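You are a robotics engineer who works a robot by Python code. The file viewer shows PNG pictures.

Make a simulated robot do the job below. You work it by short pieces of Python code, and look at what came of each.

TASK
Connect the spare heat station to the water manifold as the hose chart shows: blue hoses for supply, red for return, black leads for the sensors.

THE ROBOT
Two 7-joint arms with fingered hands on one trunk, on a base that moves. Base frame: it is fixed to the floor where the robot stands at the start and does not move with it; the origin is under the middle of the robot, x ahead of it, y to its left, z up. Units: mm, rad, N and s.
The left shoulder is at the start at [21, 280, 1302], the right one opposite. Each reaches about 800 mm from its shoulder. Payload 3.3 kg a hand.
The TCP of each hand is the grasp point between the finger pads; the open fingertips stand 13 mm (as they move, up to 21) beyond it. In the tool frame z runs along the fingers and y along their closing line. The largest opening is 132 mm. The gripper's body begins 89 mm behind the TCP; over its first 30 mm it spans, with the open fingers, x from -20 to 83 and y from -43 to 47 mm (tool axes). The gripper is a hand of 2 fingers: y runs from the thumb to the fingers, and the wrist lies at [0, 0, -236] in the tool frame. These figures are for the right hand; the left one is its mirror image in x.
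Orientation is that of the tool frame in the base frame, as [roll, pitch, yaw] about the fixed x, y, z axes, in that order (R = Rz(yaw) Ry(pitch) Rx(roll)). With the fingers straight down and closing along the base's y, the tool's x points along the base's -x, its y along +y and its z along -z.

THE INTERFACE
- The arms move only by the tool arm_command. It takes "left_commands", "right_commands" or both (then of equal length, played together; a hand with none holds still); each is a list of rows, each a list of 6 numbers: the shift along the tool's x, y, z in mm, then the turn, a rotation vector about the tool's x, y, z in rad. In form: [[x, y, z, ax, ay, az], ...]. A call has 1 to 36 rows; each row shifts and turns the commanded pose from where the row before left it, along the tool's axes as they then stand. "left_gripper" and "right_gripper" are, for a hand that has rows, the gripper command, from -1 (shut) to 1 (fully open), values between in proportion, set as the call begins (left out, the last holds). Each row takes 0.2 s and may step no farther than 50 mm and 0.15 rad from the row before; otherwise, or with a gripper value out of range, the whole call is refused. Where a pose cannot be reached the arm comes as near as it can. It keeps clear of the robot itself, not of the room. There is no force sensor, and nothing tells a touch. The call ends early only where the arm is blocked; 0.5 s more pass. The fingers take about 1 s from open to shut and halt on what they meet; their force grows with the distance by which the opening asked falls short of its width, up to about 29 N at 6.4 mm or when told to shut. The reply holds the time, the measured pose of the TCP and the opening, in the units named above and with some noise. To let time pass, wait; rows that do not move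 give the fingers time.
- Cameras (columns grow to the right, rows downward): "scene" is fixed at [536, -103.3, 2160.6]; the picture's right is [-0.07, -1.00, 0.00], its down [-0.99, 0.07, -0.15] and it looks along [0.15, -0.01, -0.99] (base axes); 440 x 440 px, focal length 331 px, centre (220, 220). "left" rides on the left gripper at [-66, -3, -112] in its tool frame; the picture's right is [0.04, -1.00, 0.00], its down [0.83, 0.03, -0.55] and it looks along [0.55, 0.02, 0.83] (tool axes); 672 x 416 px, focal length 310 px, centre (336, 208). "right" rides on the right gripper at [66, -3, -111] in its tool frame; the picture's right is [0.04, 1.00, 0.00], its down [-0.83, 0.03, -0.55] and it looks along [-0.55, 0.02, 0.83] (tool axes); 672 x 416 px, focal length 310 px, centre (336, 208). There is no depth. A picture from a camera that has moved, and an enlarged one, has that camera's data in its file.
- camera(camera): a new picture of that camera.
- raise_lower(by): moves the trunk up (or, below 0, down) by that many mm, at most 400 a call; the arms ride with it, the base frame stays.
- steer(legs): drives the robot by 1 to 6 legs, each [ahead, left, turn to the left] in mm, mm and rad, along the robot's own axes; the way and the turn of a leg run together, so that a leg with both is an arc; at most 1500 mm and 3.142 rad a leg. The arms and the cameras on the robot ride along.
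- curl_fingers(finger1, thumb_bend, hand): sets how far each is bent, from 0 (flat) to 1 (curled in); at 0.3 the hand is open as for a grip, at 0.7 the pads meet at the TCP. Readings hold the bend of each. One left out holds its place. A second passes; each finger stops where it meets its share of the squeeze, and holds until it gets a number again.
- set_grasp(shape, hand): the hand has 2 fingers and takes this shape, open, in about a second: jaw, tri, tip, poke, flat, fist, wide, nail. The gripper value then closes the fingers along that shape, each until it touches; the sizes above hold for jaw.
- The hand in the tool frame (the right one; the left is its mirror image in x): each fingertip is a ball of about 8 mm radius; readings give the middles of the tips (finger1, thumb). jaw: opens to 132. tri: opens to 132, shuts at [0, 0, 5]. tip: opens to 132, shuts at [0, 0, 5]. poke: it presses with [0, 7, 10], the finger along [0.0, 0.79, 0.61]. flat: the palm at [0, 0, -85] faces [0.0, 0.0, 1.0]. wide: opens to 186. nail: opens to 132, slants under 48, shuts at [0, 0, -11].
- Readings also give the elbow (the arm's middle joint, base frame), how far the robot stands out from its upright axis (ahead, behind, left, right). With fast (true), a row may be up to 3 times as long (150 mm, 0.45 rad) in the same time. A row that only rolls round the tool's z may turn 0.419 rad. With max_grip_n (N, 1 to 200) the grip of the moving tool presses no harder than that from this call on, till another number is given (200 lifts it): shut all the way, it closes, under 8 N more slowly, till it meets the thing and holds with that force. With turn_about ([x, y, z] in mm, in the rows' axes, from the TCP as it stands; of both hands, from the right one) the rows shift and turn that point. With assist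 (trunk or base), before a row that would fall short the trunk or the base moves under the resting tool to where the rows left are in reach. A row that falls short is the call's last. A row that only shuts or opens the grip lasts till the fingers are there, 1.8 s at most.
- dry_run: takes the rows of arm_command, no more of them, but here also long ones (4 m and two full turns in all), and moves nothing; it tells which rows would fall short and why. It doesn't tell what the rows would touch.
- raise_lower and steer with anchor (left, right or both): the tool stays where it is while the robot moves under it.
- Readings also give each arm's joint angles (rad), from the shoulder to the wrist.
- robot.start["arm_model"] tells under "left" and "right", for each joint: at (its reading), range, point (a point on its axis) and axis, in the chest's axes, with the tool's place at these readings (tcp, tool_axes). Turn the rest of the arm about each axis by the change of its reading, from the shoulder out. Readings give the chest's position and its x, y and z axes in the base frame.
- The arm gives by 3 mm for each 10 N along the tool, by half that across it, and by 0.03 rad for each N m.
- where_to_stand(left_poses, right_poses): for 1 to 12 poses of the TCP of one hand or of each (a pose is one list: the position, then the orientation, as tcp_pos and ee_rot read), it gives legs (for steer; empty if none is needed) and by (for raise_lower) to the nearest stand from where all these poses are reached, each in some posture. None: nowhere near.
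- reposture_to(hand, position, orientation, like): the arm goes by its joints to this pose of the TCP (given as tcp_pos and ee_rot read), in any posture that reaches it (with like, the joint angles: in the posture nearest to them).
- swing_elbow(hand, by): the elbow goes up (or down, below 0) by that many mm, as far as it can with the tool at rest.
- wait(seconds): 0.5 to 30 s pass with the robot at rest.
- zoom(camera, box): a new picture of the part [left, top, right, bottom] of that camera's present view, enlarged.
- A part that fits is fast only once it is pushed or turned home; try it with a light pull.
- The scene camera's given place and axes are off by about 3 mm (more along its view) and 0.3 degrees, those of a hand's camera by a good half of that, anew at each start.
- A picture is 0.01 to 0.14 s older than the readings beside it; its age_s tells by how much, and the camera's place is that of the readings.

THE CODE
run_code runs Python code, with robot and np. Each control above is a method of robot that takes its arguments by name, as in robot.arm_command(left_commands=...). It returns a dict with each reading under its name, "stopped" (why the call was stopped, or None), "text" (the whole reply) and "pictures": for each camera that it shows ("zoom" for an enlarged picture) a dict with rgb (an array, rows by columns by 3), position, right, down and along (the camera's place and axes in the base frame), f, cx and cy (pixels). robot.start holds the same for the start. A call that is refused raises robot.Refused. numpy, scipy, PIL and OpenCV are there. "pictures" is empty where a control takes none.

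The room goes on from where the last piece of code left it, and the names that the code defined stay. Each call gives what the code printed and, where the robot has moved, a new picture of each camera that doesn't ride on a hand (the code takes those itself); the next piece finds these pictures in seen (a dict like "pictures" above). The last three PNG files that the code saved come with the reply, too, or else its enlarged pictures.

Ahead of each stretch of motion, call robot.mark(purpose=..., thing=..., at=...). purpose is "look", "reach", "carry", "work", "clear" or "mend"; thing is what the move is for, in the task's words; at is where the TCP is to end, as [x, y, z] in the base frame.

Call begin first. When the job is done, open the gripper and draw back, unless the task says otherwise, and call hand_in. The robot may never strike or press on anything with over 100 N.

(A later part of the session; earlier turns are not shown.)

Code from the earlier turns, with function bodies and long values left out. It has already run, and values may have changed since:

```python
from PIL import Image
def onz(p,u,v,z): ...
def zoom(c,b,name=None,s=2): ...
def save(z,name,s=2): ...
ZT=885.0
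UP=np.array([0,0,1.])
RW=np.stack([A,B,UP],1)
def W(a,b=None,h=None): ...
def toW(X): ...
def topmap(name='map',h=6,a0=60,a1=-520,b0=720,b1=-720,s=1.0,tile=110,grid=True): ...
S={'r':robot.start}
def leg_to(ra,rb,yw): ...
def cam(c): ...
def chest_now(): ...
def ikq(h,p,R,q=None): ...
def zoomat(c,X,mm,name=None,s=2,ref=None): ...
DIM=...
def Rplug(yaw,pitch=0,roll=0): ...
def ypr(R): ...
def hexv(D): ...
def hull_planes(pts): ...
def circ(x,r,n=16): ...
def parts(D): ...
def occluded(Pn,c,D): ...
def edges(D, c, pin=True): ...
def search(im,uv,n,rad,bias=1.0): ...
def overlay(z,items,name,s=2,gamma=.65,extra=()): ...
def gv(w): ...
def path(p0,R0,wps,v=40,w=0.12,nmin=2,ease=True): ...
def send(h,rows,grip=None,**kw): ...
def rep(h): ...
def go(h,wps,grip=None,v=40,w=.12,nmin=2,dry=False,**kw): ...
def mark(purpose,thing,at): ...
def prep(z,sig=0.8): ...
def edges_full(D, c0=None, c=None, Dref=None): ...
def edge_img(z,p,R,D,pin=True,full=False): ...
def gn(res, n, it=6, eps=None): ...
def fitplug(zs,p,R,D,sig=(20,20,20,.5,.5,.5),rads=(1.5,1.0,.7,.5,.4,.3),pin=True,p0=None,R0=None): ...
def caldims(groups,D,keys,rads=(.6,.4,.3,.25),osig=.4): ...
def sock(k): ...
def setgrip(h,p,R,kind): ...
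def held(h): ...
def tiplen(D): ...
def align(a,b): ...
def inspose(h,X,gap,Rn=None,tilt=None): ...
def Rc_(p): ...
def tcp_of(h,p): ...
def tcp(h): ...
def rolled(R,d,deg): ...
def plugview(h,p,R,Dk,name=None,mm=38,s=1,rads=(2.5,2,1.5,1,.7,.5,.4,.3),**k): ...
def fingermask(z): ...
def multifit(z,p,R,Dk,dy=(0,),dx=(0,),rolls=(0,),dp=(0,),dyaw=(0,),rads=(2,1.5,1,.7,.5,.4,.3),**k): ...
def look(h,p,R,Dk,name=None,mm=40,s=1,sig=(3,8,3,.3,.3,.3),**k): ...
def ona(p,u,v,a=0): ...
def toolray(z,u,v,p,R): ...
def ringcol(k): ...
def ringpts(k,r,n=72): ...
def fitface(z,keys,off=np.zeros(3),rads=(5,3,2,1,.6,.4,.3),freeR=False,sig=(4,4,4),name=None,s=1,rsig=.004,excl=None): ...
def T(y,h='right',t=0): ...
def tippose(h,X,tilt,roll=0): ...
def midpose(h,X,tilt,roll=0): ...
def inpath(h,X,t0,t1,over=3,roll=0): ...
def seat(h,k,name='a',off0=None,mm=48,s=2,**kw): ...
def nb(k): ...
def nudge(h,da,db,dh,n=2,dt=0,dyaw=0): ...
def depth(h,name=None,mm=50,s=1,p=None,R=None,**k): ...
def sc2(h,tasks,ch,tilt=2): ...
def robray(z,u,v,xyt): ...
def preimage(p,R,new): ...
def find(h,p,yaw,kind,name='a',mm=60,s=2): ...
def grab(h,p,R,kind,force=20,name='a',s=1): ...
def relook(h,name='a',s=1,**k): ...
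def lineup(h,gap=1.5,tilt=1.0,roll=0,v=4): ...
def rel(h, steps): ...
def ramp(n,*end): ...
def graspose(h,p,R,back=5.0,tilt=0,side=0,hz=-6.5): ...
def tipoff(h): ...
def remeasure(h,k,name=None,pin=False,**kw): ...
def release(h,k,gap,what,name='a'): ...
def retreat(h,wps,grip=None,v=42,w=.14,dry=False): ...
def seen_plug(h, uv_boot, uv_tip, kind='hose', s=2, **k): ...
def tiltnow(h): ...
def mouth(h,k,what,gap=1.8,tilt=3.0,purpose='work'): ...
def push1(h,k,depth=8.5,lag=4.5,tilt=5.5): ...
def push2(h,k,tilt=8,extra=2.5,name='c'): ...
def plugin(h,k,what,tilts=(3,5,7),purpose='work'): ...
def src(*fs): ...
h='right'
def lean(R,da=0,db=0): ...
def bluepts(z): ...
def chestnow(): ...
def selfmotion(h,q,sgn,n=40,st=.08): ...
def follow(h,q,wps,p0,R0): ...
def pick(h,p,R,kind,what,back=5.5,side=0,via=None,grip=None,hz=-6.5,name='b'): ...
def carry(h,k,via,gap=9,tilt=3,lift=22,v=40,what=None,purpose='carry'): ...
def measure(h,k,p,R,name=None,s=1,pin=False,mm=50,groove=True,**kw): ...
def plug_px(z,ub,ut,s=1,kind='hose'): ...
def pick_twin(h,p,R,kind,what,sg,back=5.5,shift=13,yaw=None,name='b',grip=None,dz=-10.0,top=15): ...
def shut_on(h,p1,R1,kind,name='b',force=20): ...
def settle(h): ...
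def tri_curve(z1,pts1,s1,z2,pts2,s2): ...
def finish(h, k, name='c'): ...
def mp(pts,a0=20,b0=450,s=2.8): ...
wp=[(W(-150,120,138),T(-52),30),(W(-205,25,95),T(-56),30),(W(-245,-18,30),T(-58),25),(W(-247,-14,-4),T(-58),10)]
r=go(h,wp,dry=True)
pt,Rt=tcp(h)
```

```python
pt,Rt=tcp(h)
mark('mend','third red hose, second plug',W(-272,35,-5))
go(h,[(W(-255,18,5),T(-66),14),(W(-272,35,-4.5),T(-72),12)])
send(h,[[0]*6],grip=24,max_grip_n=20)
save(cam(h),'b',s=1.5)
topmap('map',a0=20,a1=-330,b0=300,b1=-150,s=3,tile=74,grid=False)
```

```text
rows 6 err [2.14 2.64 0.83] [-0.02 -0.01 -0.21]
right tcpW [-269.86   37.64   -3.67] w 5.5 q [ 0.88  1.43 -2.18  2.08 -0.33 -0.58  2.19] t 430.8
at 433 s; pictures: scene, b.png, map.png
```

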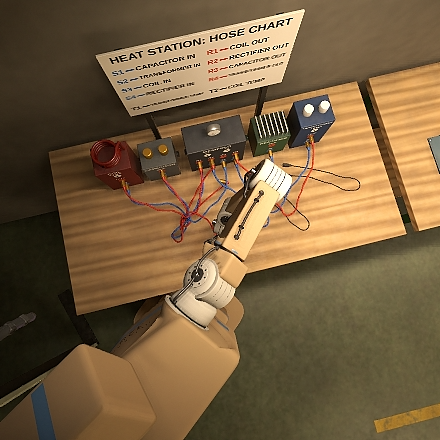

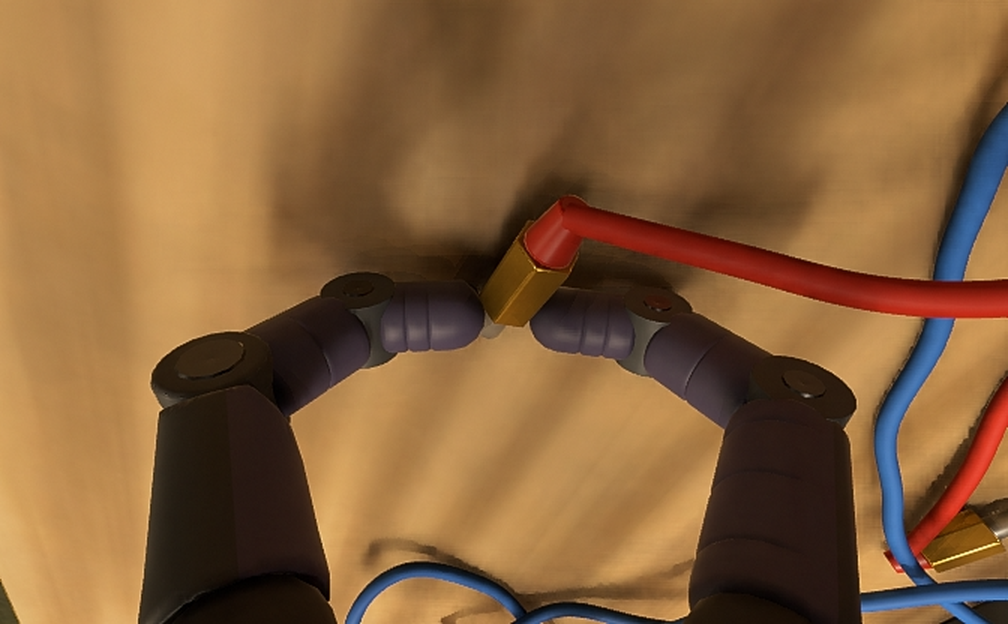

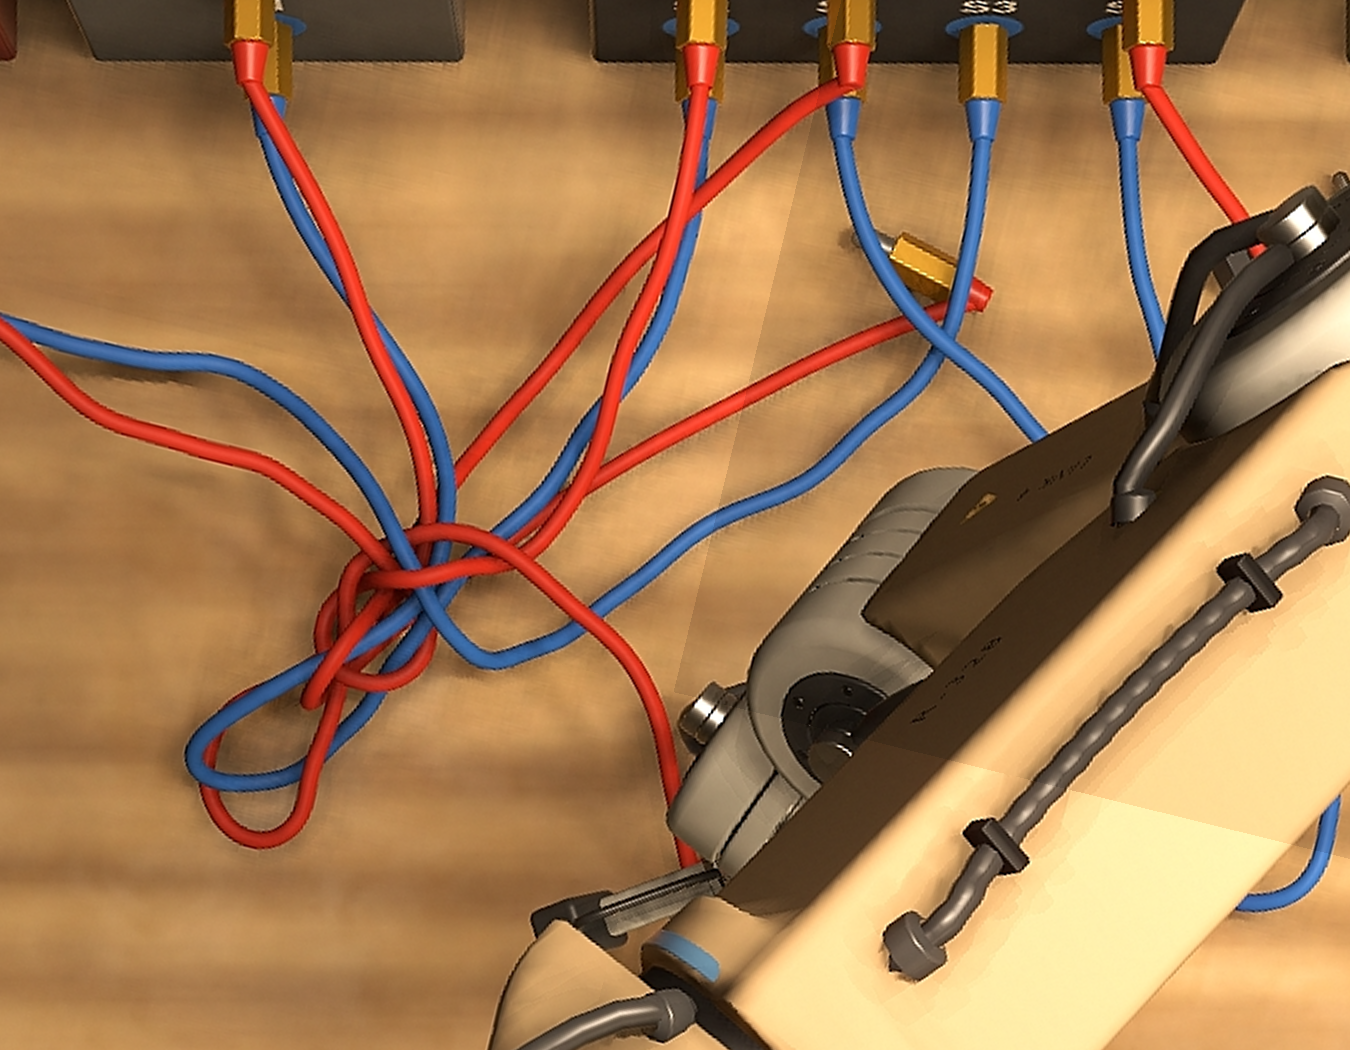

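```python
pt,Rt=tcp(h);print(S['r']['right_grip_width'],cam(h) is None)
pg=W(-103,34,-8);Rg=T(-82)
wp=[(pt+UP*25,Rt,12),(W(-215,36,95),T(-76),30),(W(-130,32,100),T(-80),30),(pg+UP*68+RW@[-6,0,0],Rg,22)]
r=go(h,wp,dry=True)
if 'every row' in r['text']:
    mark('reach','second red hose, free end',pg)
    rows=path(pt,Rt,wp,40,.12);send(h,rows[:3]);send(h,rows[3:],grip=15);rep(h)
    save(cam(h),'b',s=2)
```

```text
27.3 False
12 every row is in reach
right fingertips at the last pose, as now bent (base frame): [[842.0, -101.0, 959.0], [816.0, -109.0, 959.0]]
right tcpW [-110.93   31.61   61.62] w 14.5 q [ 1.09  1.51 -1.76  1.76 -0.91 -0.15  2.3 ] t 436.4
at 436 s; pictures: scene, b.png
```

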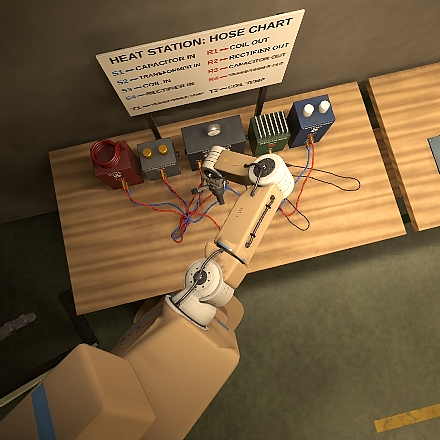

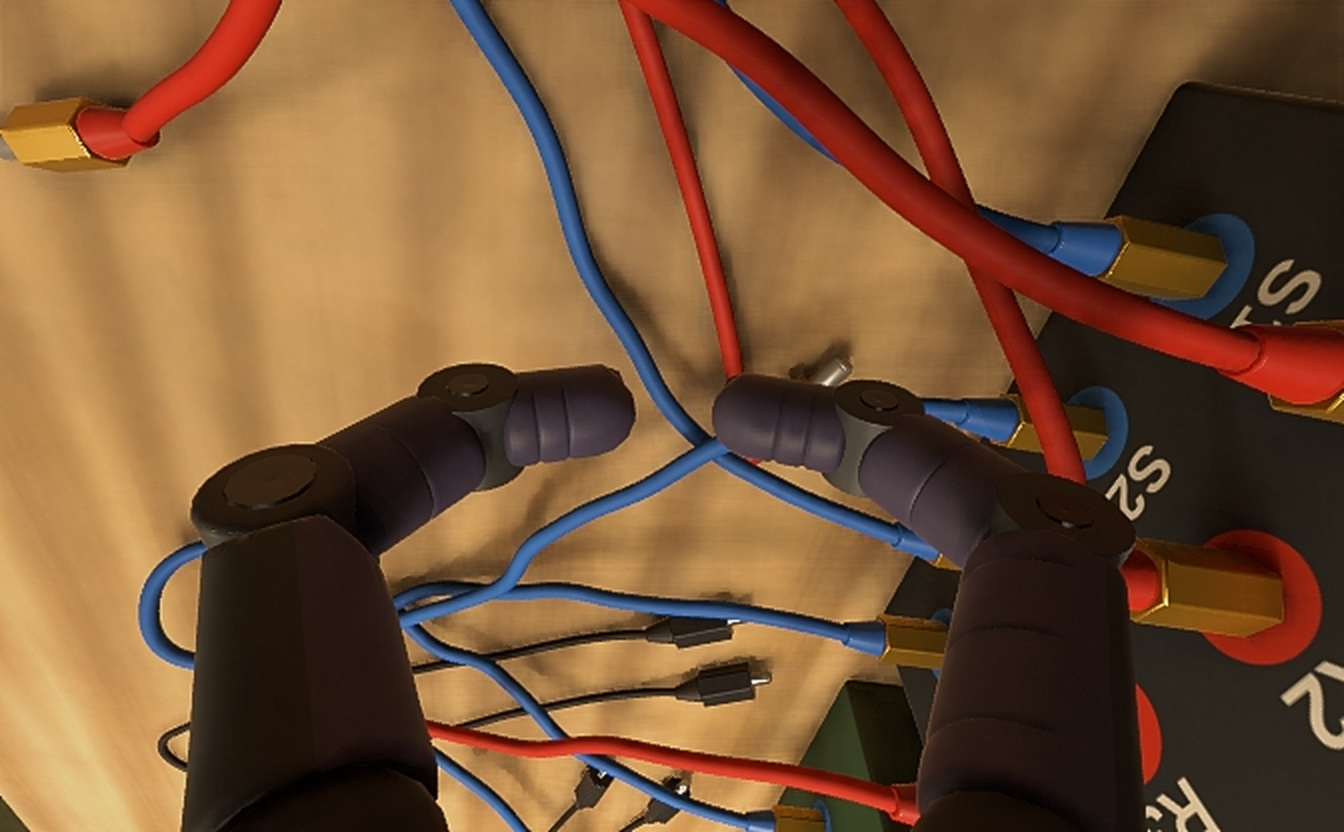

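```python
z=cam(h);a_=onz(z,697/2,225/2,ZT-2);b_=onz(z,720/2,305/2,ZT-2);d=(b_-a_)@RW;print(toW(a_),toW(b_),np.degrees(np.arctan2(d[1],d[0])))
pg=a_.copy();pg[2]=ZT-7.5;Rg=T(-78)
go(h,[(pg+RW@[-9,-1,28],Rg,16),(pg+RW@[-1,0,12],Rg,8),(pg,Rg,6)])
save(cam(h),'b',s=1.5)
```

```text
[-106.48   46.72   -2.  ] [-94.84  24.24  -2.  ] -62.62260205416132
rows 9 err [2.74 0.46 2.48] [ 0.29 -0.98 -0.28]
right tcpW [-103.74   47.18   -5.02] w 16.1 q [ 0.94  1.32 -1.81  1.55 -0.69 -0.15  2.22] t 438.7
at 439 s; pictures: scene, b.png
```

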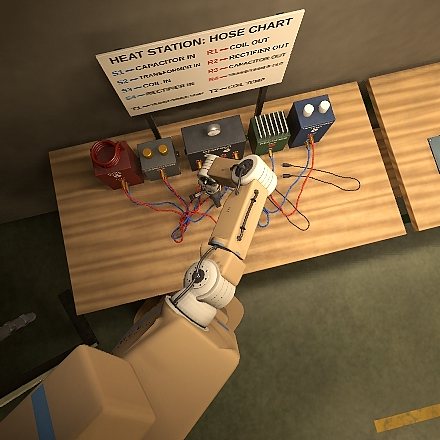

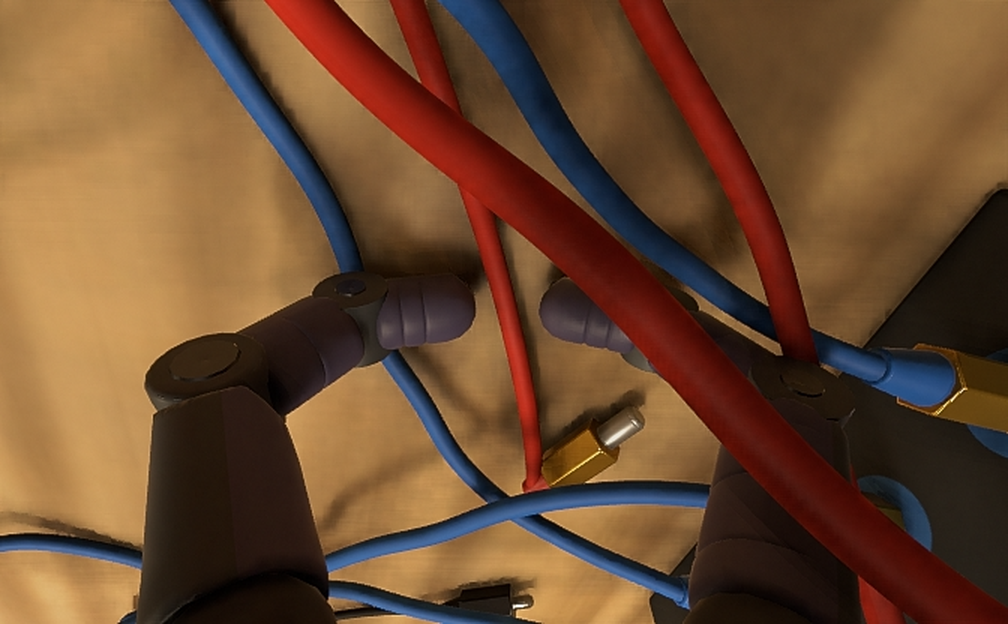

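```python
send(h,[[0,-.5,0,0,0,0]]*3,grip=0,max_grip_n=14);rep(h);print(S['r']['right_fingertips'])
pt,Rt=tcp(h)
mark('carry','second red hose, free end',W(-195,35,-3))
go(h,[(pt+RW@[-8,2,14],Rt,10),(W(-122,54,42),T(-80),14)]);save(cam(h),'b',s=1.5)
```

```text
right tcpW [-105.94   48.4    -7.05] w 0.0 q [ 0.94  1.31 -1.81  1.54 -0.71 -0.13  2.22] t 440.2
[[0.0, 6.7, -11.1], [-0.1, -8.8, -10.8]]
rows 6 err [-1.21  0.2  -1.32] [ 0.13 -0.12  0.2 ]
right tcpW [-123.21   54.2    40.68] w 0.0 q [ 1.01  1.44 -1.75  1.77 -0.85 -0.21  2.32] t 441.9
at 442 s; pictures: scene, b.png
```

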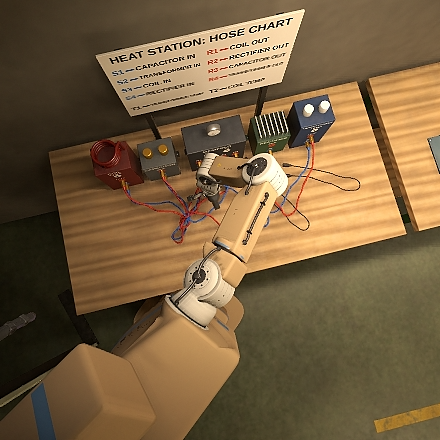

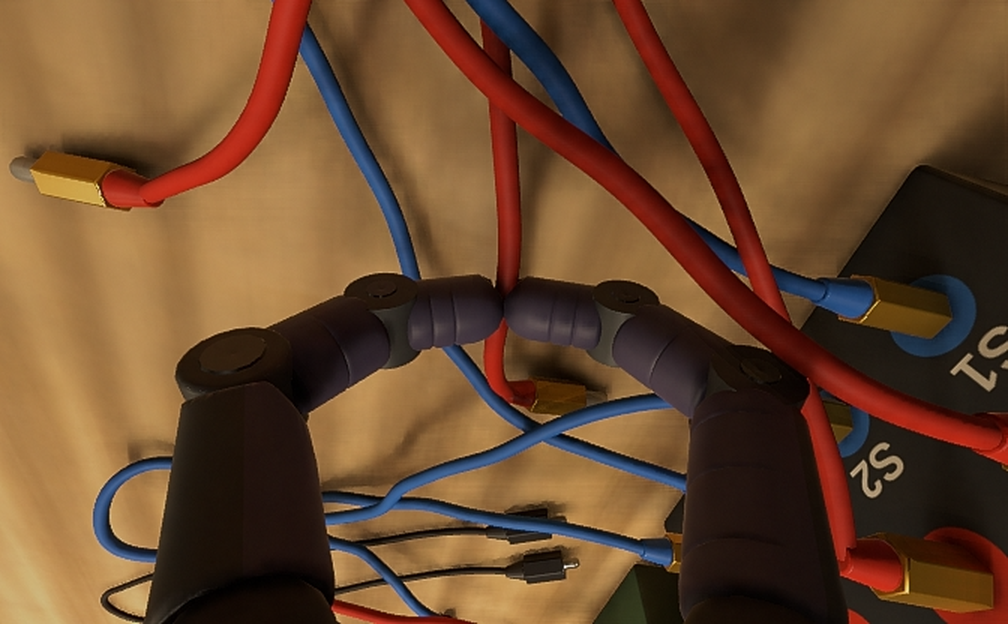

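```python
go(h,[(W(-130,52,95),T(-80),22),(W(-160,28,132),T(-84),20),(W(-192,-15,124),T(-88),18)]);save(cam(h),'b',s=1.5)
topmap('map',a0=20,a1=-330,b0=400,b1=-50,s=3,tile=74,grid=False)
```

```text
rows 10 err [ 0.85 -0.61  0.03] [0.14 0.12 0.02]
right tcpW [-191.29  -15.81  124.14] w 0.0 q [ 1.16  1.9  -1.77  2.15 -0.99 -0.2   2.39] t 444.4
at 446 s; pictures: scene, b.png, map.png
```

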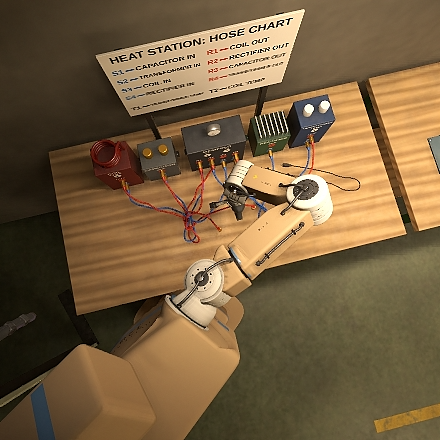

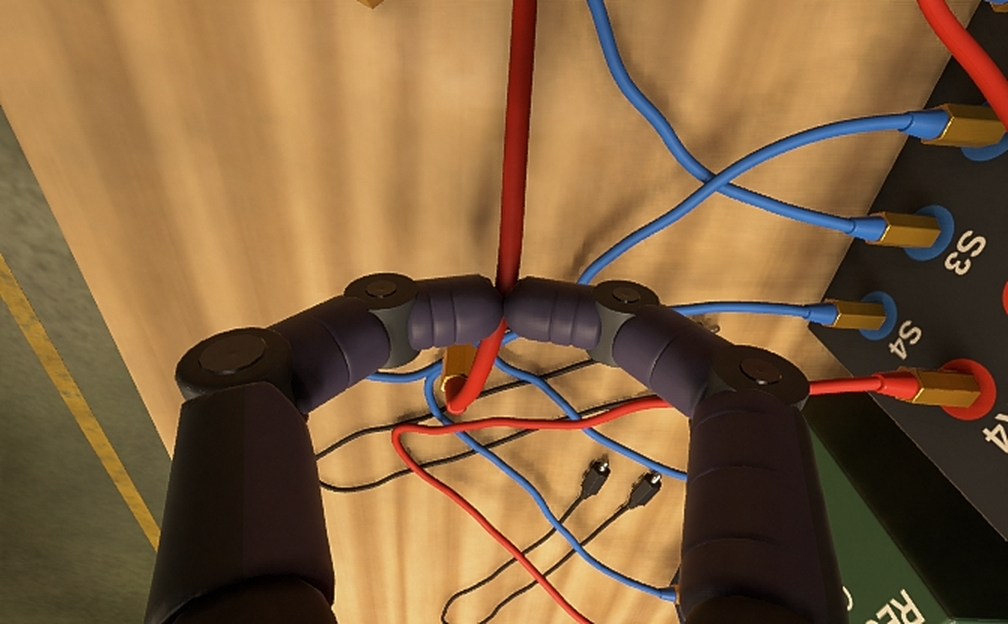

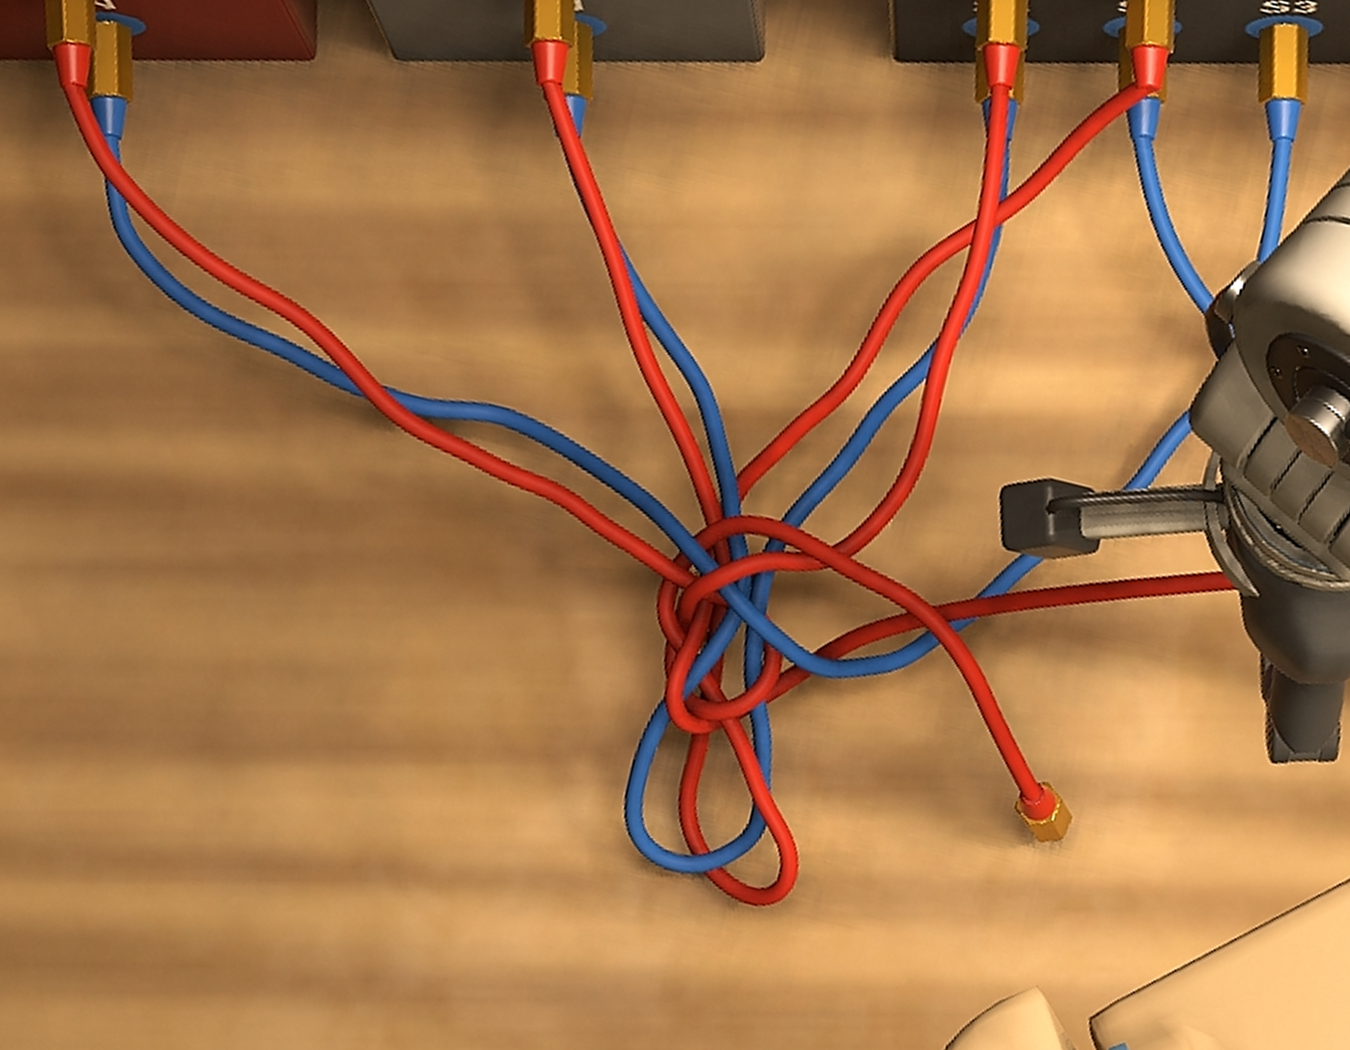

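```python
wp=[(W(-235,-22,114),lean(T(-95),3),22),(W(-272,-22,104),lean(T(-102),7),18),(W(-255,-8,72),lean(T(-104),4),16),(W(-222,8,38),T(-106),16),(W(-200,16,14),T(-106),14)]
r=go(h,wp,dry=True)
if 'every row' in r['text']:
    mark('carry','second red hose, free end',wp[-1][0])
    go(h,wp);save(cam(h),'b',s=2)
```

```text
14 every row is in reach
right fingertips at the last pose, as now bent (base frame): [[749.0, -139.0, 909.0], [733.0, -137.0, 910.0]]
rows 14 err [ 0.48  0.26 -0.18] [-0.15 -0.19 -0.11]
right tcpW [-199.52   16.26   13.82] w 0.0 q [ 1.04  1.52 -2.11  1.93 -0.53 -0.34  2.74] t 448.9
at 449 s; pictures: scene, b.png
```

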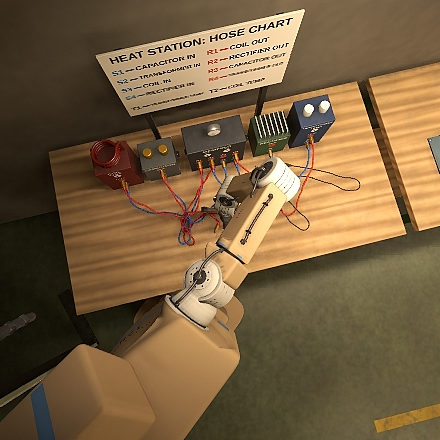

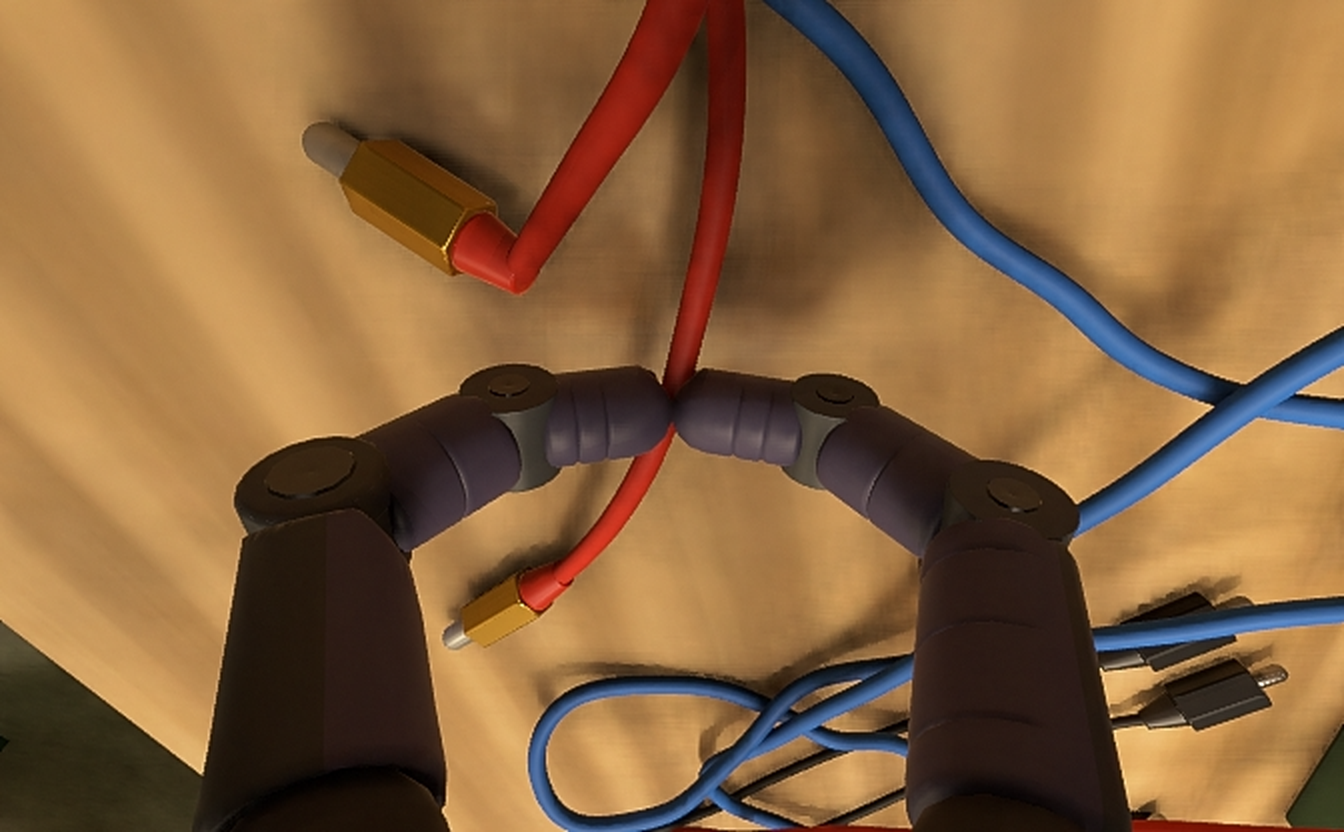

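```python
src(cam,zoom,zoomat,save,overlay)
import inspect
topmap('m',60,-460,480,-560,1.2)
save(cam(h),'a',2) if 0 else None
z=cam(h);Image.fromarray(z['rgb']).resize((1344,832),Image.BICUBIC).save('a.png');rep(h)
```

```text
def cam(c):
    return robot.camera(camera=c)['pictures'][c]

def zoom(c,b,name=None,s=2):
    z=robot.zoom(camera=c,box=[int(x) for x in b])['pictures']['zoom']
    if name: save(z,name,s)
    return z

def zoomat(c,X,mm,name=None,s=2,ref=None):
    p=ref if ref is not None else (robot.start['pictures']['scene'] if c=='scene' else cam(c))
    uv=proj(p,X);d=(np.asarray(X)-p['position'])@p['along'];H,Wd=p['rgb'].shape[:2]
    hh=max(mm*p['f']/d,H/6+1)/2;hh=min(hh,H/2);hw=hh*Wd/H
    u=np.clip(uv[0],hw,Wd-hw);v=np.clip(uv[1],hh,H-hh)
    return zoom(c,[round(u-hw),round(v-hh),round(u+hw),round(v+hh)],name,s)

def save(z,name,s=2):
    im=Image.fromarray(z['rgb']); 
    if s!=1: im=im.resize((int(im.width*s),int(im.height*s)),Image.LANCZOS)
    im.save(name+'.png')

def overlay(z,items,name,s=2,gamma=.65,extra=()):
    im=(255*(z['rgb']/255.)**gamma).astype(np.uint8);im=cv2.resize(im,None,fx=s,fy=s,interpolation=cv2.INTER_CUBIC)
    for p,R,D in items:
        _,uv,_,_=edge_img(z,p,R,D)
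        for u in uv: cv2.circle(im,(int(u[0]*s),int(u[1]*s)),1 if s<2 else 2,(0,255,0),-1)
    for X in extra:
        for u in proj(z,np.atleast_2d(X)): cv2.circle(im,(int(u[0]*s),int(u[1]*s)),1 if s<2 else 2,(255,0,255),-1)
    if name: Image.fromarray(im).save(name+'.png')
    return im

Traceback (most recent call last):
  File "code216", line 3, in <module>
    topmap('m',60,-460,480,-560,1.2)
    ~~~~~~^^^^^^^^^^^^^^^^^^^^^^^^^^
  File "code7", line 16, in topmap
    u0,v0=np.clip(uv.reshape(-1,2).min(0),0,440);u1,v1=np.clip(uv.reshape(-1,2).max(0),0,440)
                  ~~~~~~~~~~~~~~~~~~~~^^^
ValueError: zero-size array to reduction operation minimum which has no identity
at 449 s; pictures: none, as the robot has not moved
```

```python
_=topmap('m',-460,60,-560,480,1.2)
save(cam(h),'a',2);rep(h)
```

```text
right tcpW [-199.52   16.26   13.82] w 0.0 q [ 1.04  1.52 -2.11  1.93 -0.53 -0.34  2.74] t 448.9
at 449 s; pictures: m.png, a.png
```

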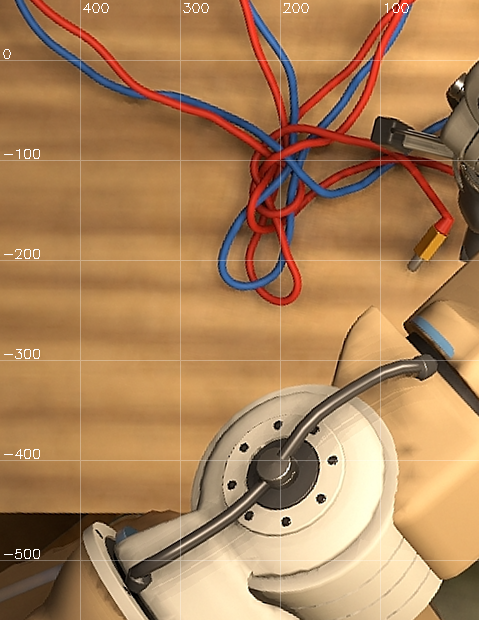

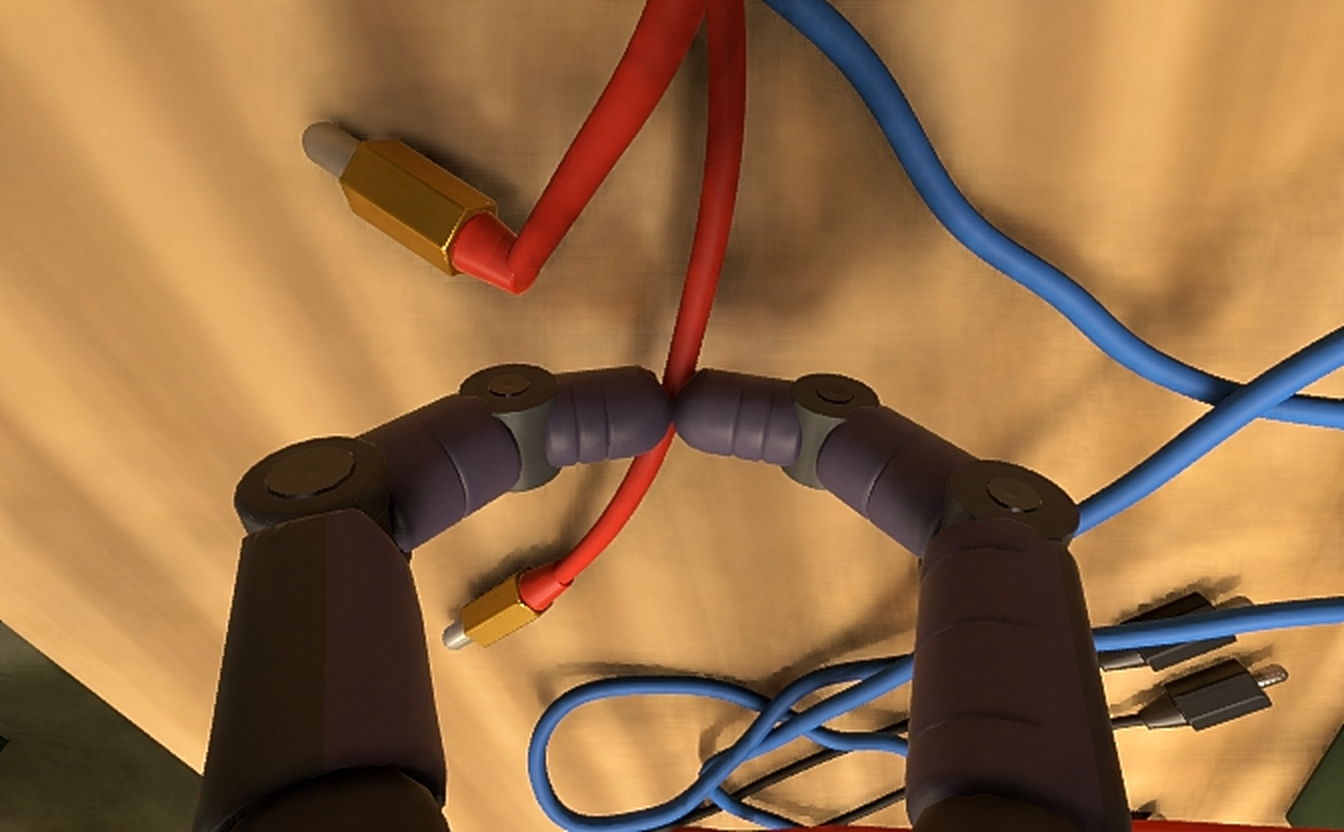

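```python
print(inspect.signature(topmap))
_=topmap('m',0,60,-460,480,-560,1.2)
z=cam(h)
pB,RB=plug_px(z,(518,270),(322,143),2);pC,RC=plug_px(z,(562,578),(450,640),2)
```

```text
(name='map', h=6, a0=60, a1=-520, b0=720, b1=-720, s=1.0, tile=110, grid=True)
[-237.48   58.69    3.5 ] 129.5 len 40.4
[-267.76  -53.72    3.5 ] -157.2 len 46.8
at 449 s; pictures: m.png
```

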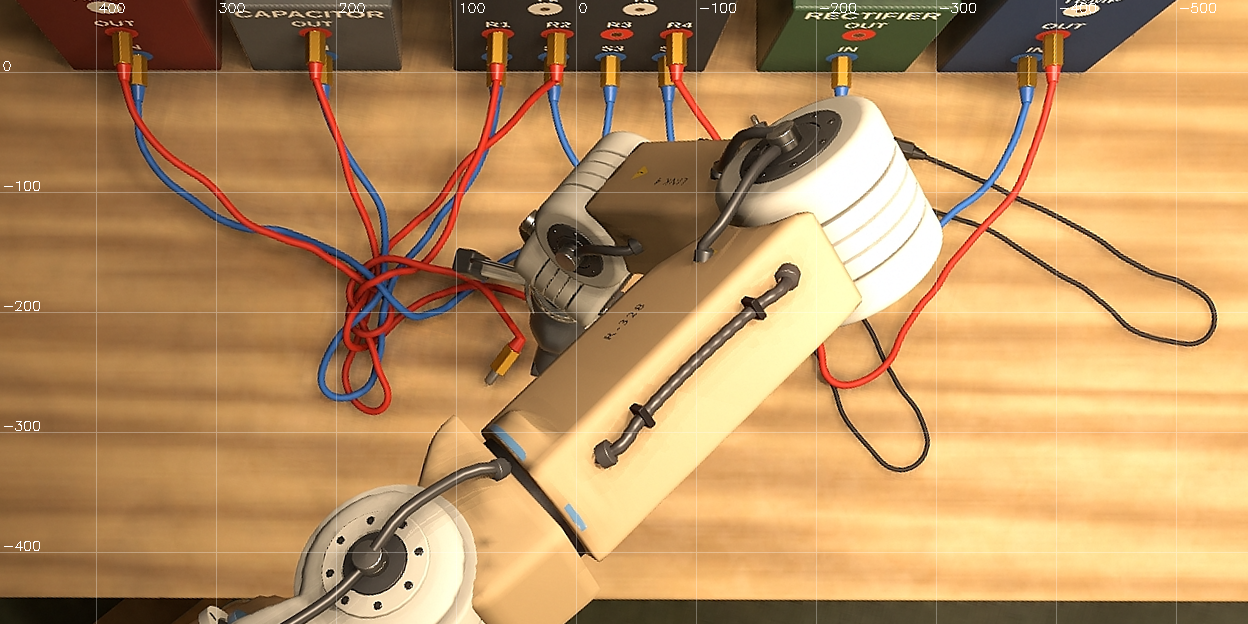

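```python
z=cam(h)
pB,RB,q=seen_plug(h,(518,270),(322,143))
pt,Rt=tcp(h)
pg,Rg=graspose(h,pB,RB,back=5.5,hz=toW(pB)[2]-10);yB=ypr(RB)[0]
ph=pg+[0,0,42]
wps=[(pt+[0,0,24],T(-98,h),12),(pt+(ph-pt)*.3+[0,0,36],T(-25,h)),(pt+(ph-pt)*.7+[0,0,24],T(55,h)),(ph,Rg)]
r=go(h,wps,w=.145,dry=True);print(toW(ph),yB)
```

```text
found [-237.29   61.56    7.52] [136.26 -15.1   22.49] q 0.43
32 every row is in reach
right fingertips at the last pose, as now bent (base frame): [[698.0, -109.0, 935.0], [707.0, -95.0, 936.0]]
[-233.66   57.4    39.52] 136.2557121123971
at 449 s; pictures: scene, a.png
```

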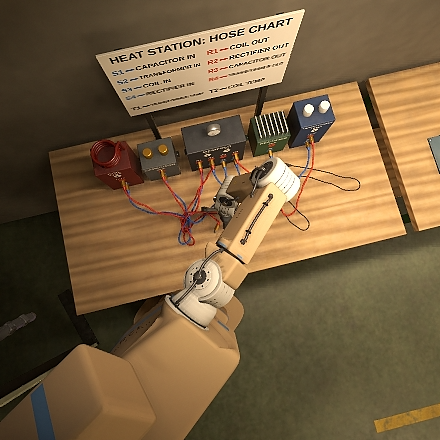

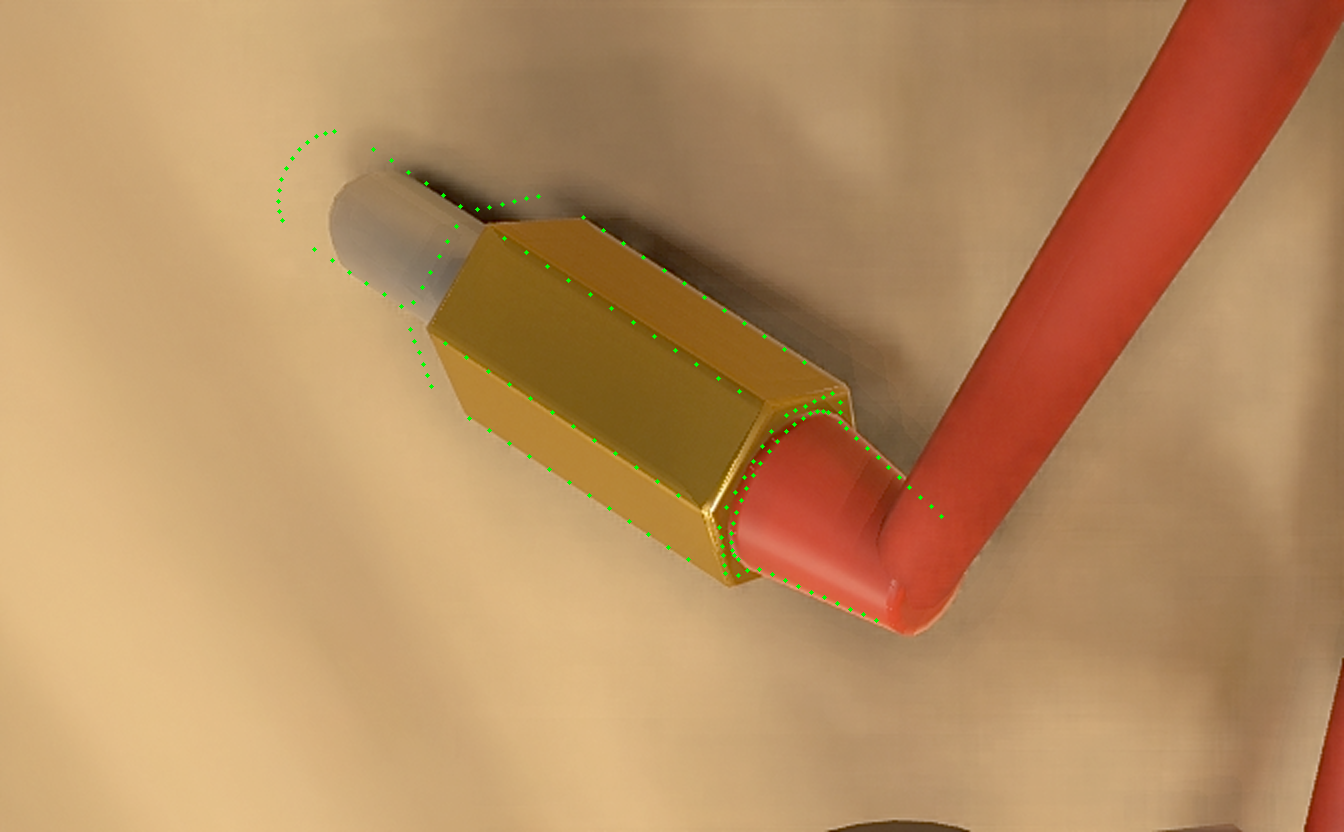

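```python
pt,Rt=tcp(h)
mark('clear','red hose',pt+[0,0,24])
send(h,[[0,0,4,0,0,0],[0,0,4,0,0,0]]);send(h,[[0]*6],grip=26,max_grip_n=20)
pB[2]=ZT+3.5;RB=Rplug(134)
pg,Rg=graspose(h,pB,RB,back=5.5);ph=pg+[0,0,42]
z=cam(h);save(z,'b',2)
print(toW(ph));rep(h)
```

```text
[-233.83   57.26   35.5 ]
right tcpW [-199.81   16.6     6.12] w 25.5 q [ 1.02  1.5  -2.12  1.91 -0.5  -0.34  2.74] t 451.1
at 451 s; pictures: scene, b.png
```

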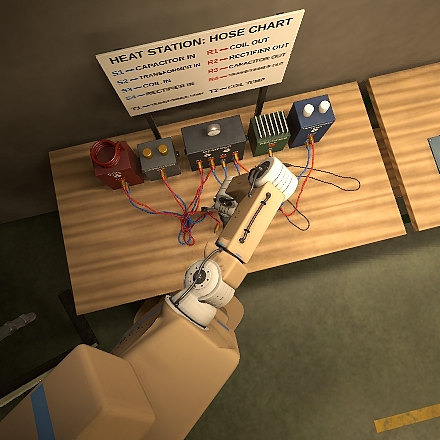

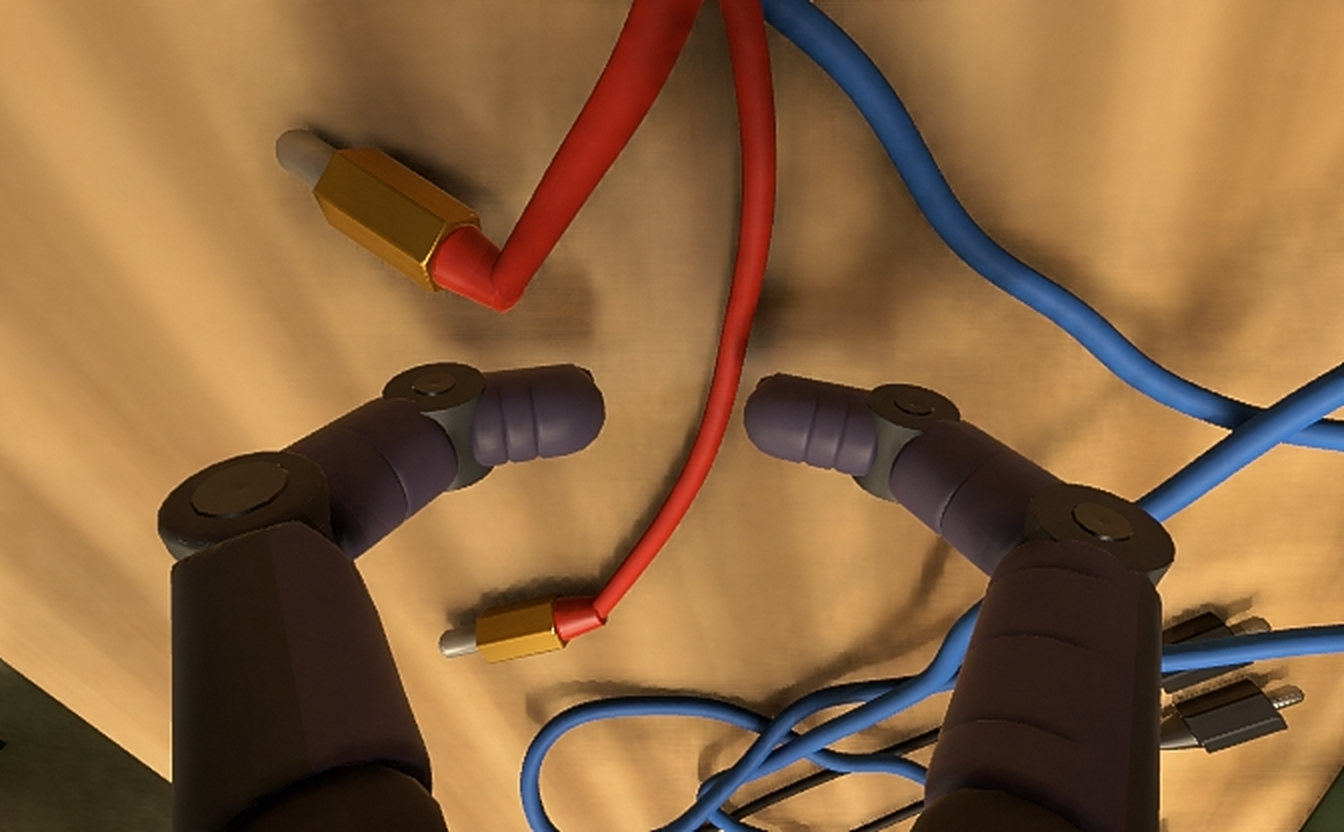

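```python
pt,Rt=tcp(h)
ph=pg+[0,0,46]
wps=[(pt+[0,0,28],T(-102,h),14),(pt+(ph-pt)*.3+[0,0,40],T(-25,h)),(pt+(ph-pt)*.7+[0,0,26],T(55,h)),(ph,Rg)]
mark('reach','red hose CAPACITOR OUT - R3',pg)
r=go(h,wps,w=.145)
z=cam(h);save(z,'b',2)
p,R,q=find(h,pB+[0,0,3],134,'hose')
```

```text
rows 32 err [-0.33  0.05  0.76] [-0.22  0.17  0.15]
right tcpW [-234.16   57.31   40.26] w 25.7 q [ 0.85  1.51 -1.82  2.15 -0.7  -0.51 -1.27] t 457.9
found [-240.32   62.92   10.32] [141.04  -9.85  24.93] q 0.31
at 458 s; pictures: scene, b.png, a.png
```

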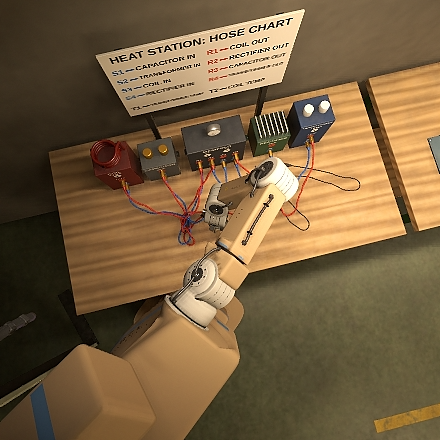

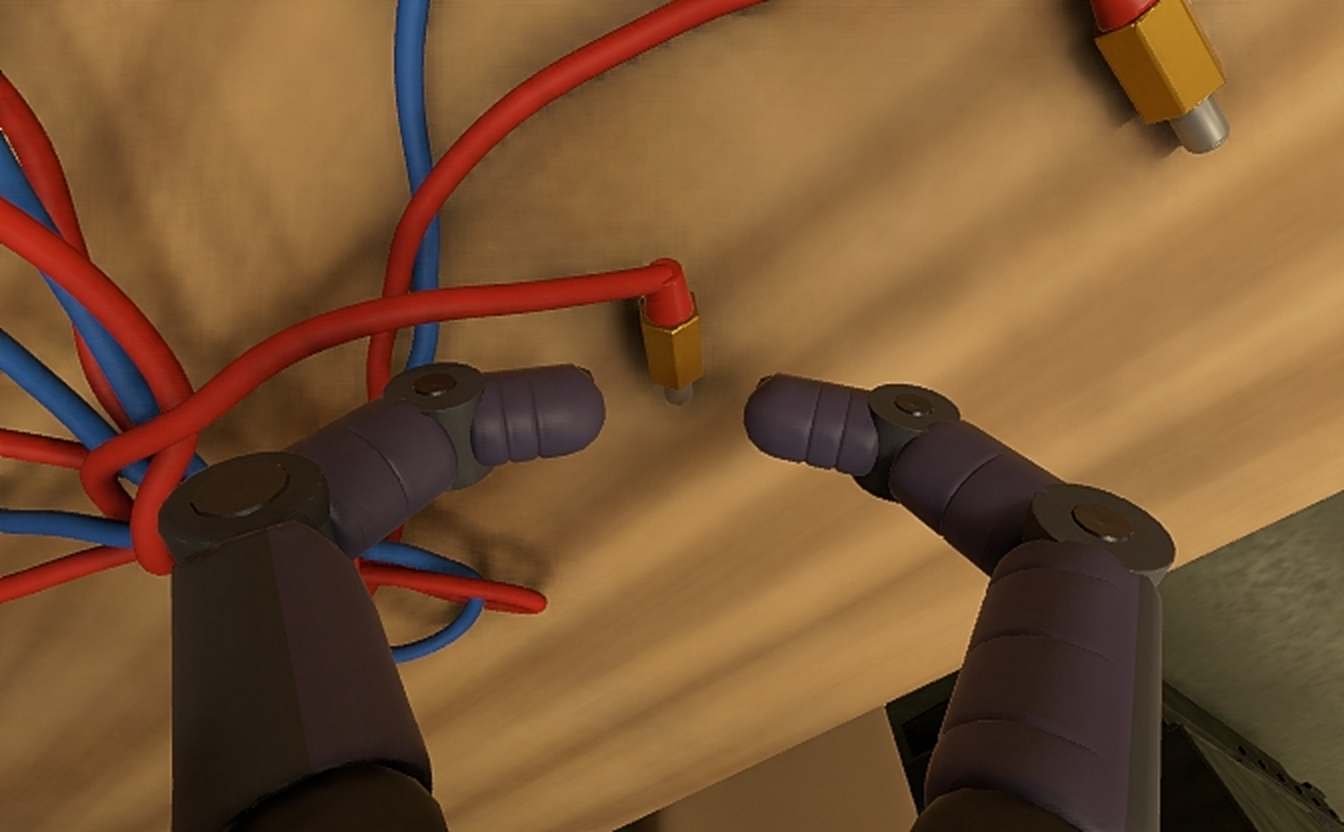

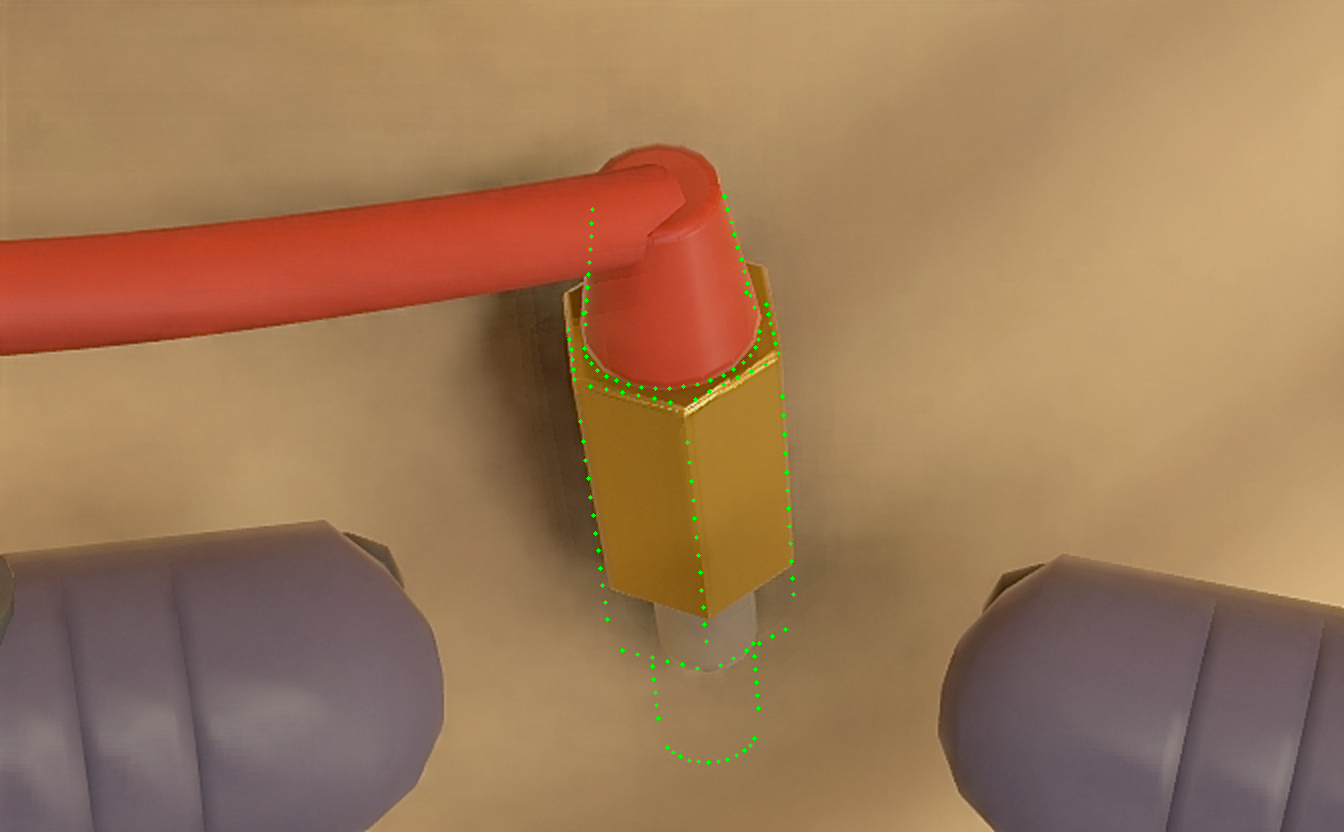

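```python
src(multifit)
z=zoomat(h,p,60);z['mask']=fingermask(z)
best=[]
for pit in(-20,-30,-40):
  for ro in (20,30):
    for dh in (6,10,14):
      o=fitplug(z,W(-237,60,dh),Rplug(141,pit,ro),DIM['hose'],sig=(10,10,5,.5,.5,.5),rads=(3,2,1.5,1,.7,.5,.4));best.append(o)
p,R,q=max(best,key=lambda o:o[2]);print(toW(p),ypr(R),q, toW(p+R[:,0]*tiplen(DIM['hose'])));overlay(z,[(p,R,DIM['hose'])],'a');
```

```text
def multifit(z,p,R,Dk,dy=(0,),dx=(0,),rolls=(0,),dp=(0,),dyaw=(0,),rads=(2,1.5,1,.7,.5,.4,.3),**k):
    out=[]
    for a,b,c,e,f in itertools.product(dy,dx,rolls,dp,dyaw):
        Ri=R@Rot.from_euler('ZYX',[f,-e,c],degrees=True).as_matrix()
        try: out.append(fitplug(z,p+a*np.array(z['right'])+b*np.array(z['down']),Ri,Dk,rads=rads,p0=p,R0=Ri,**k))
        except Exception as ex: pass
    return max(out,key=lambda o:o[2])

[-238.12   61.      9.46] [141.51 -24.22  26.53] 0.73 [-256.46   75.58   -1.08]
at 458 s; pictures: a.png
```

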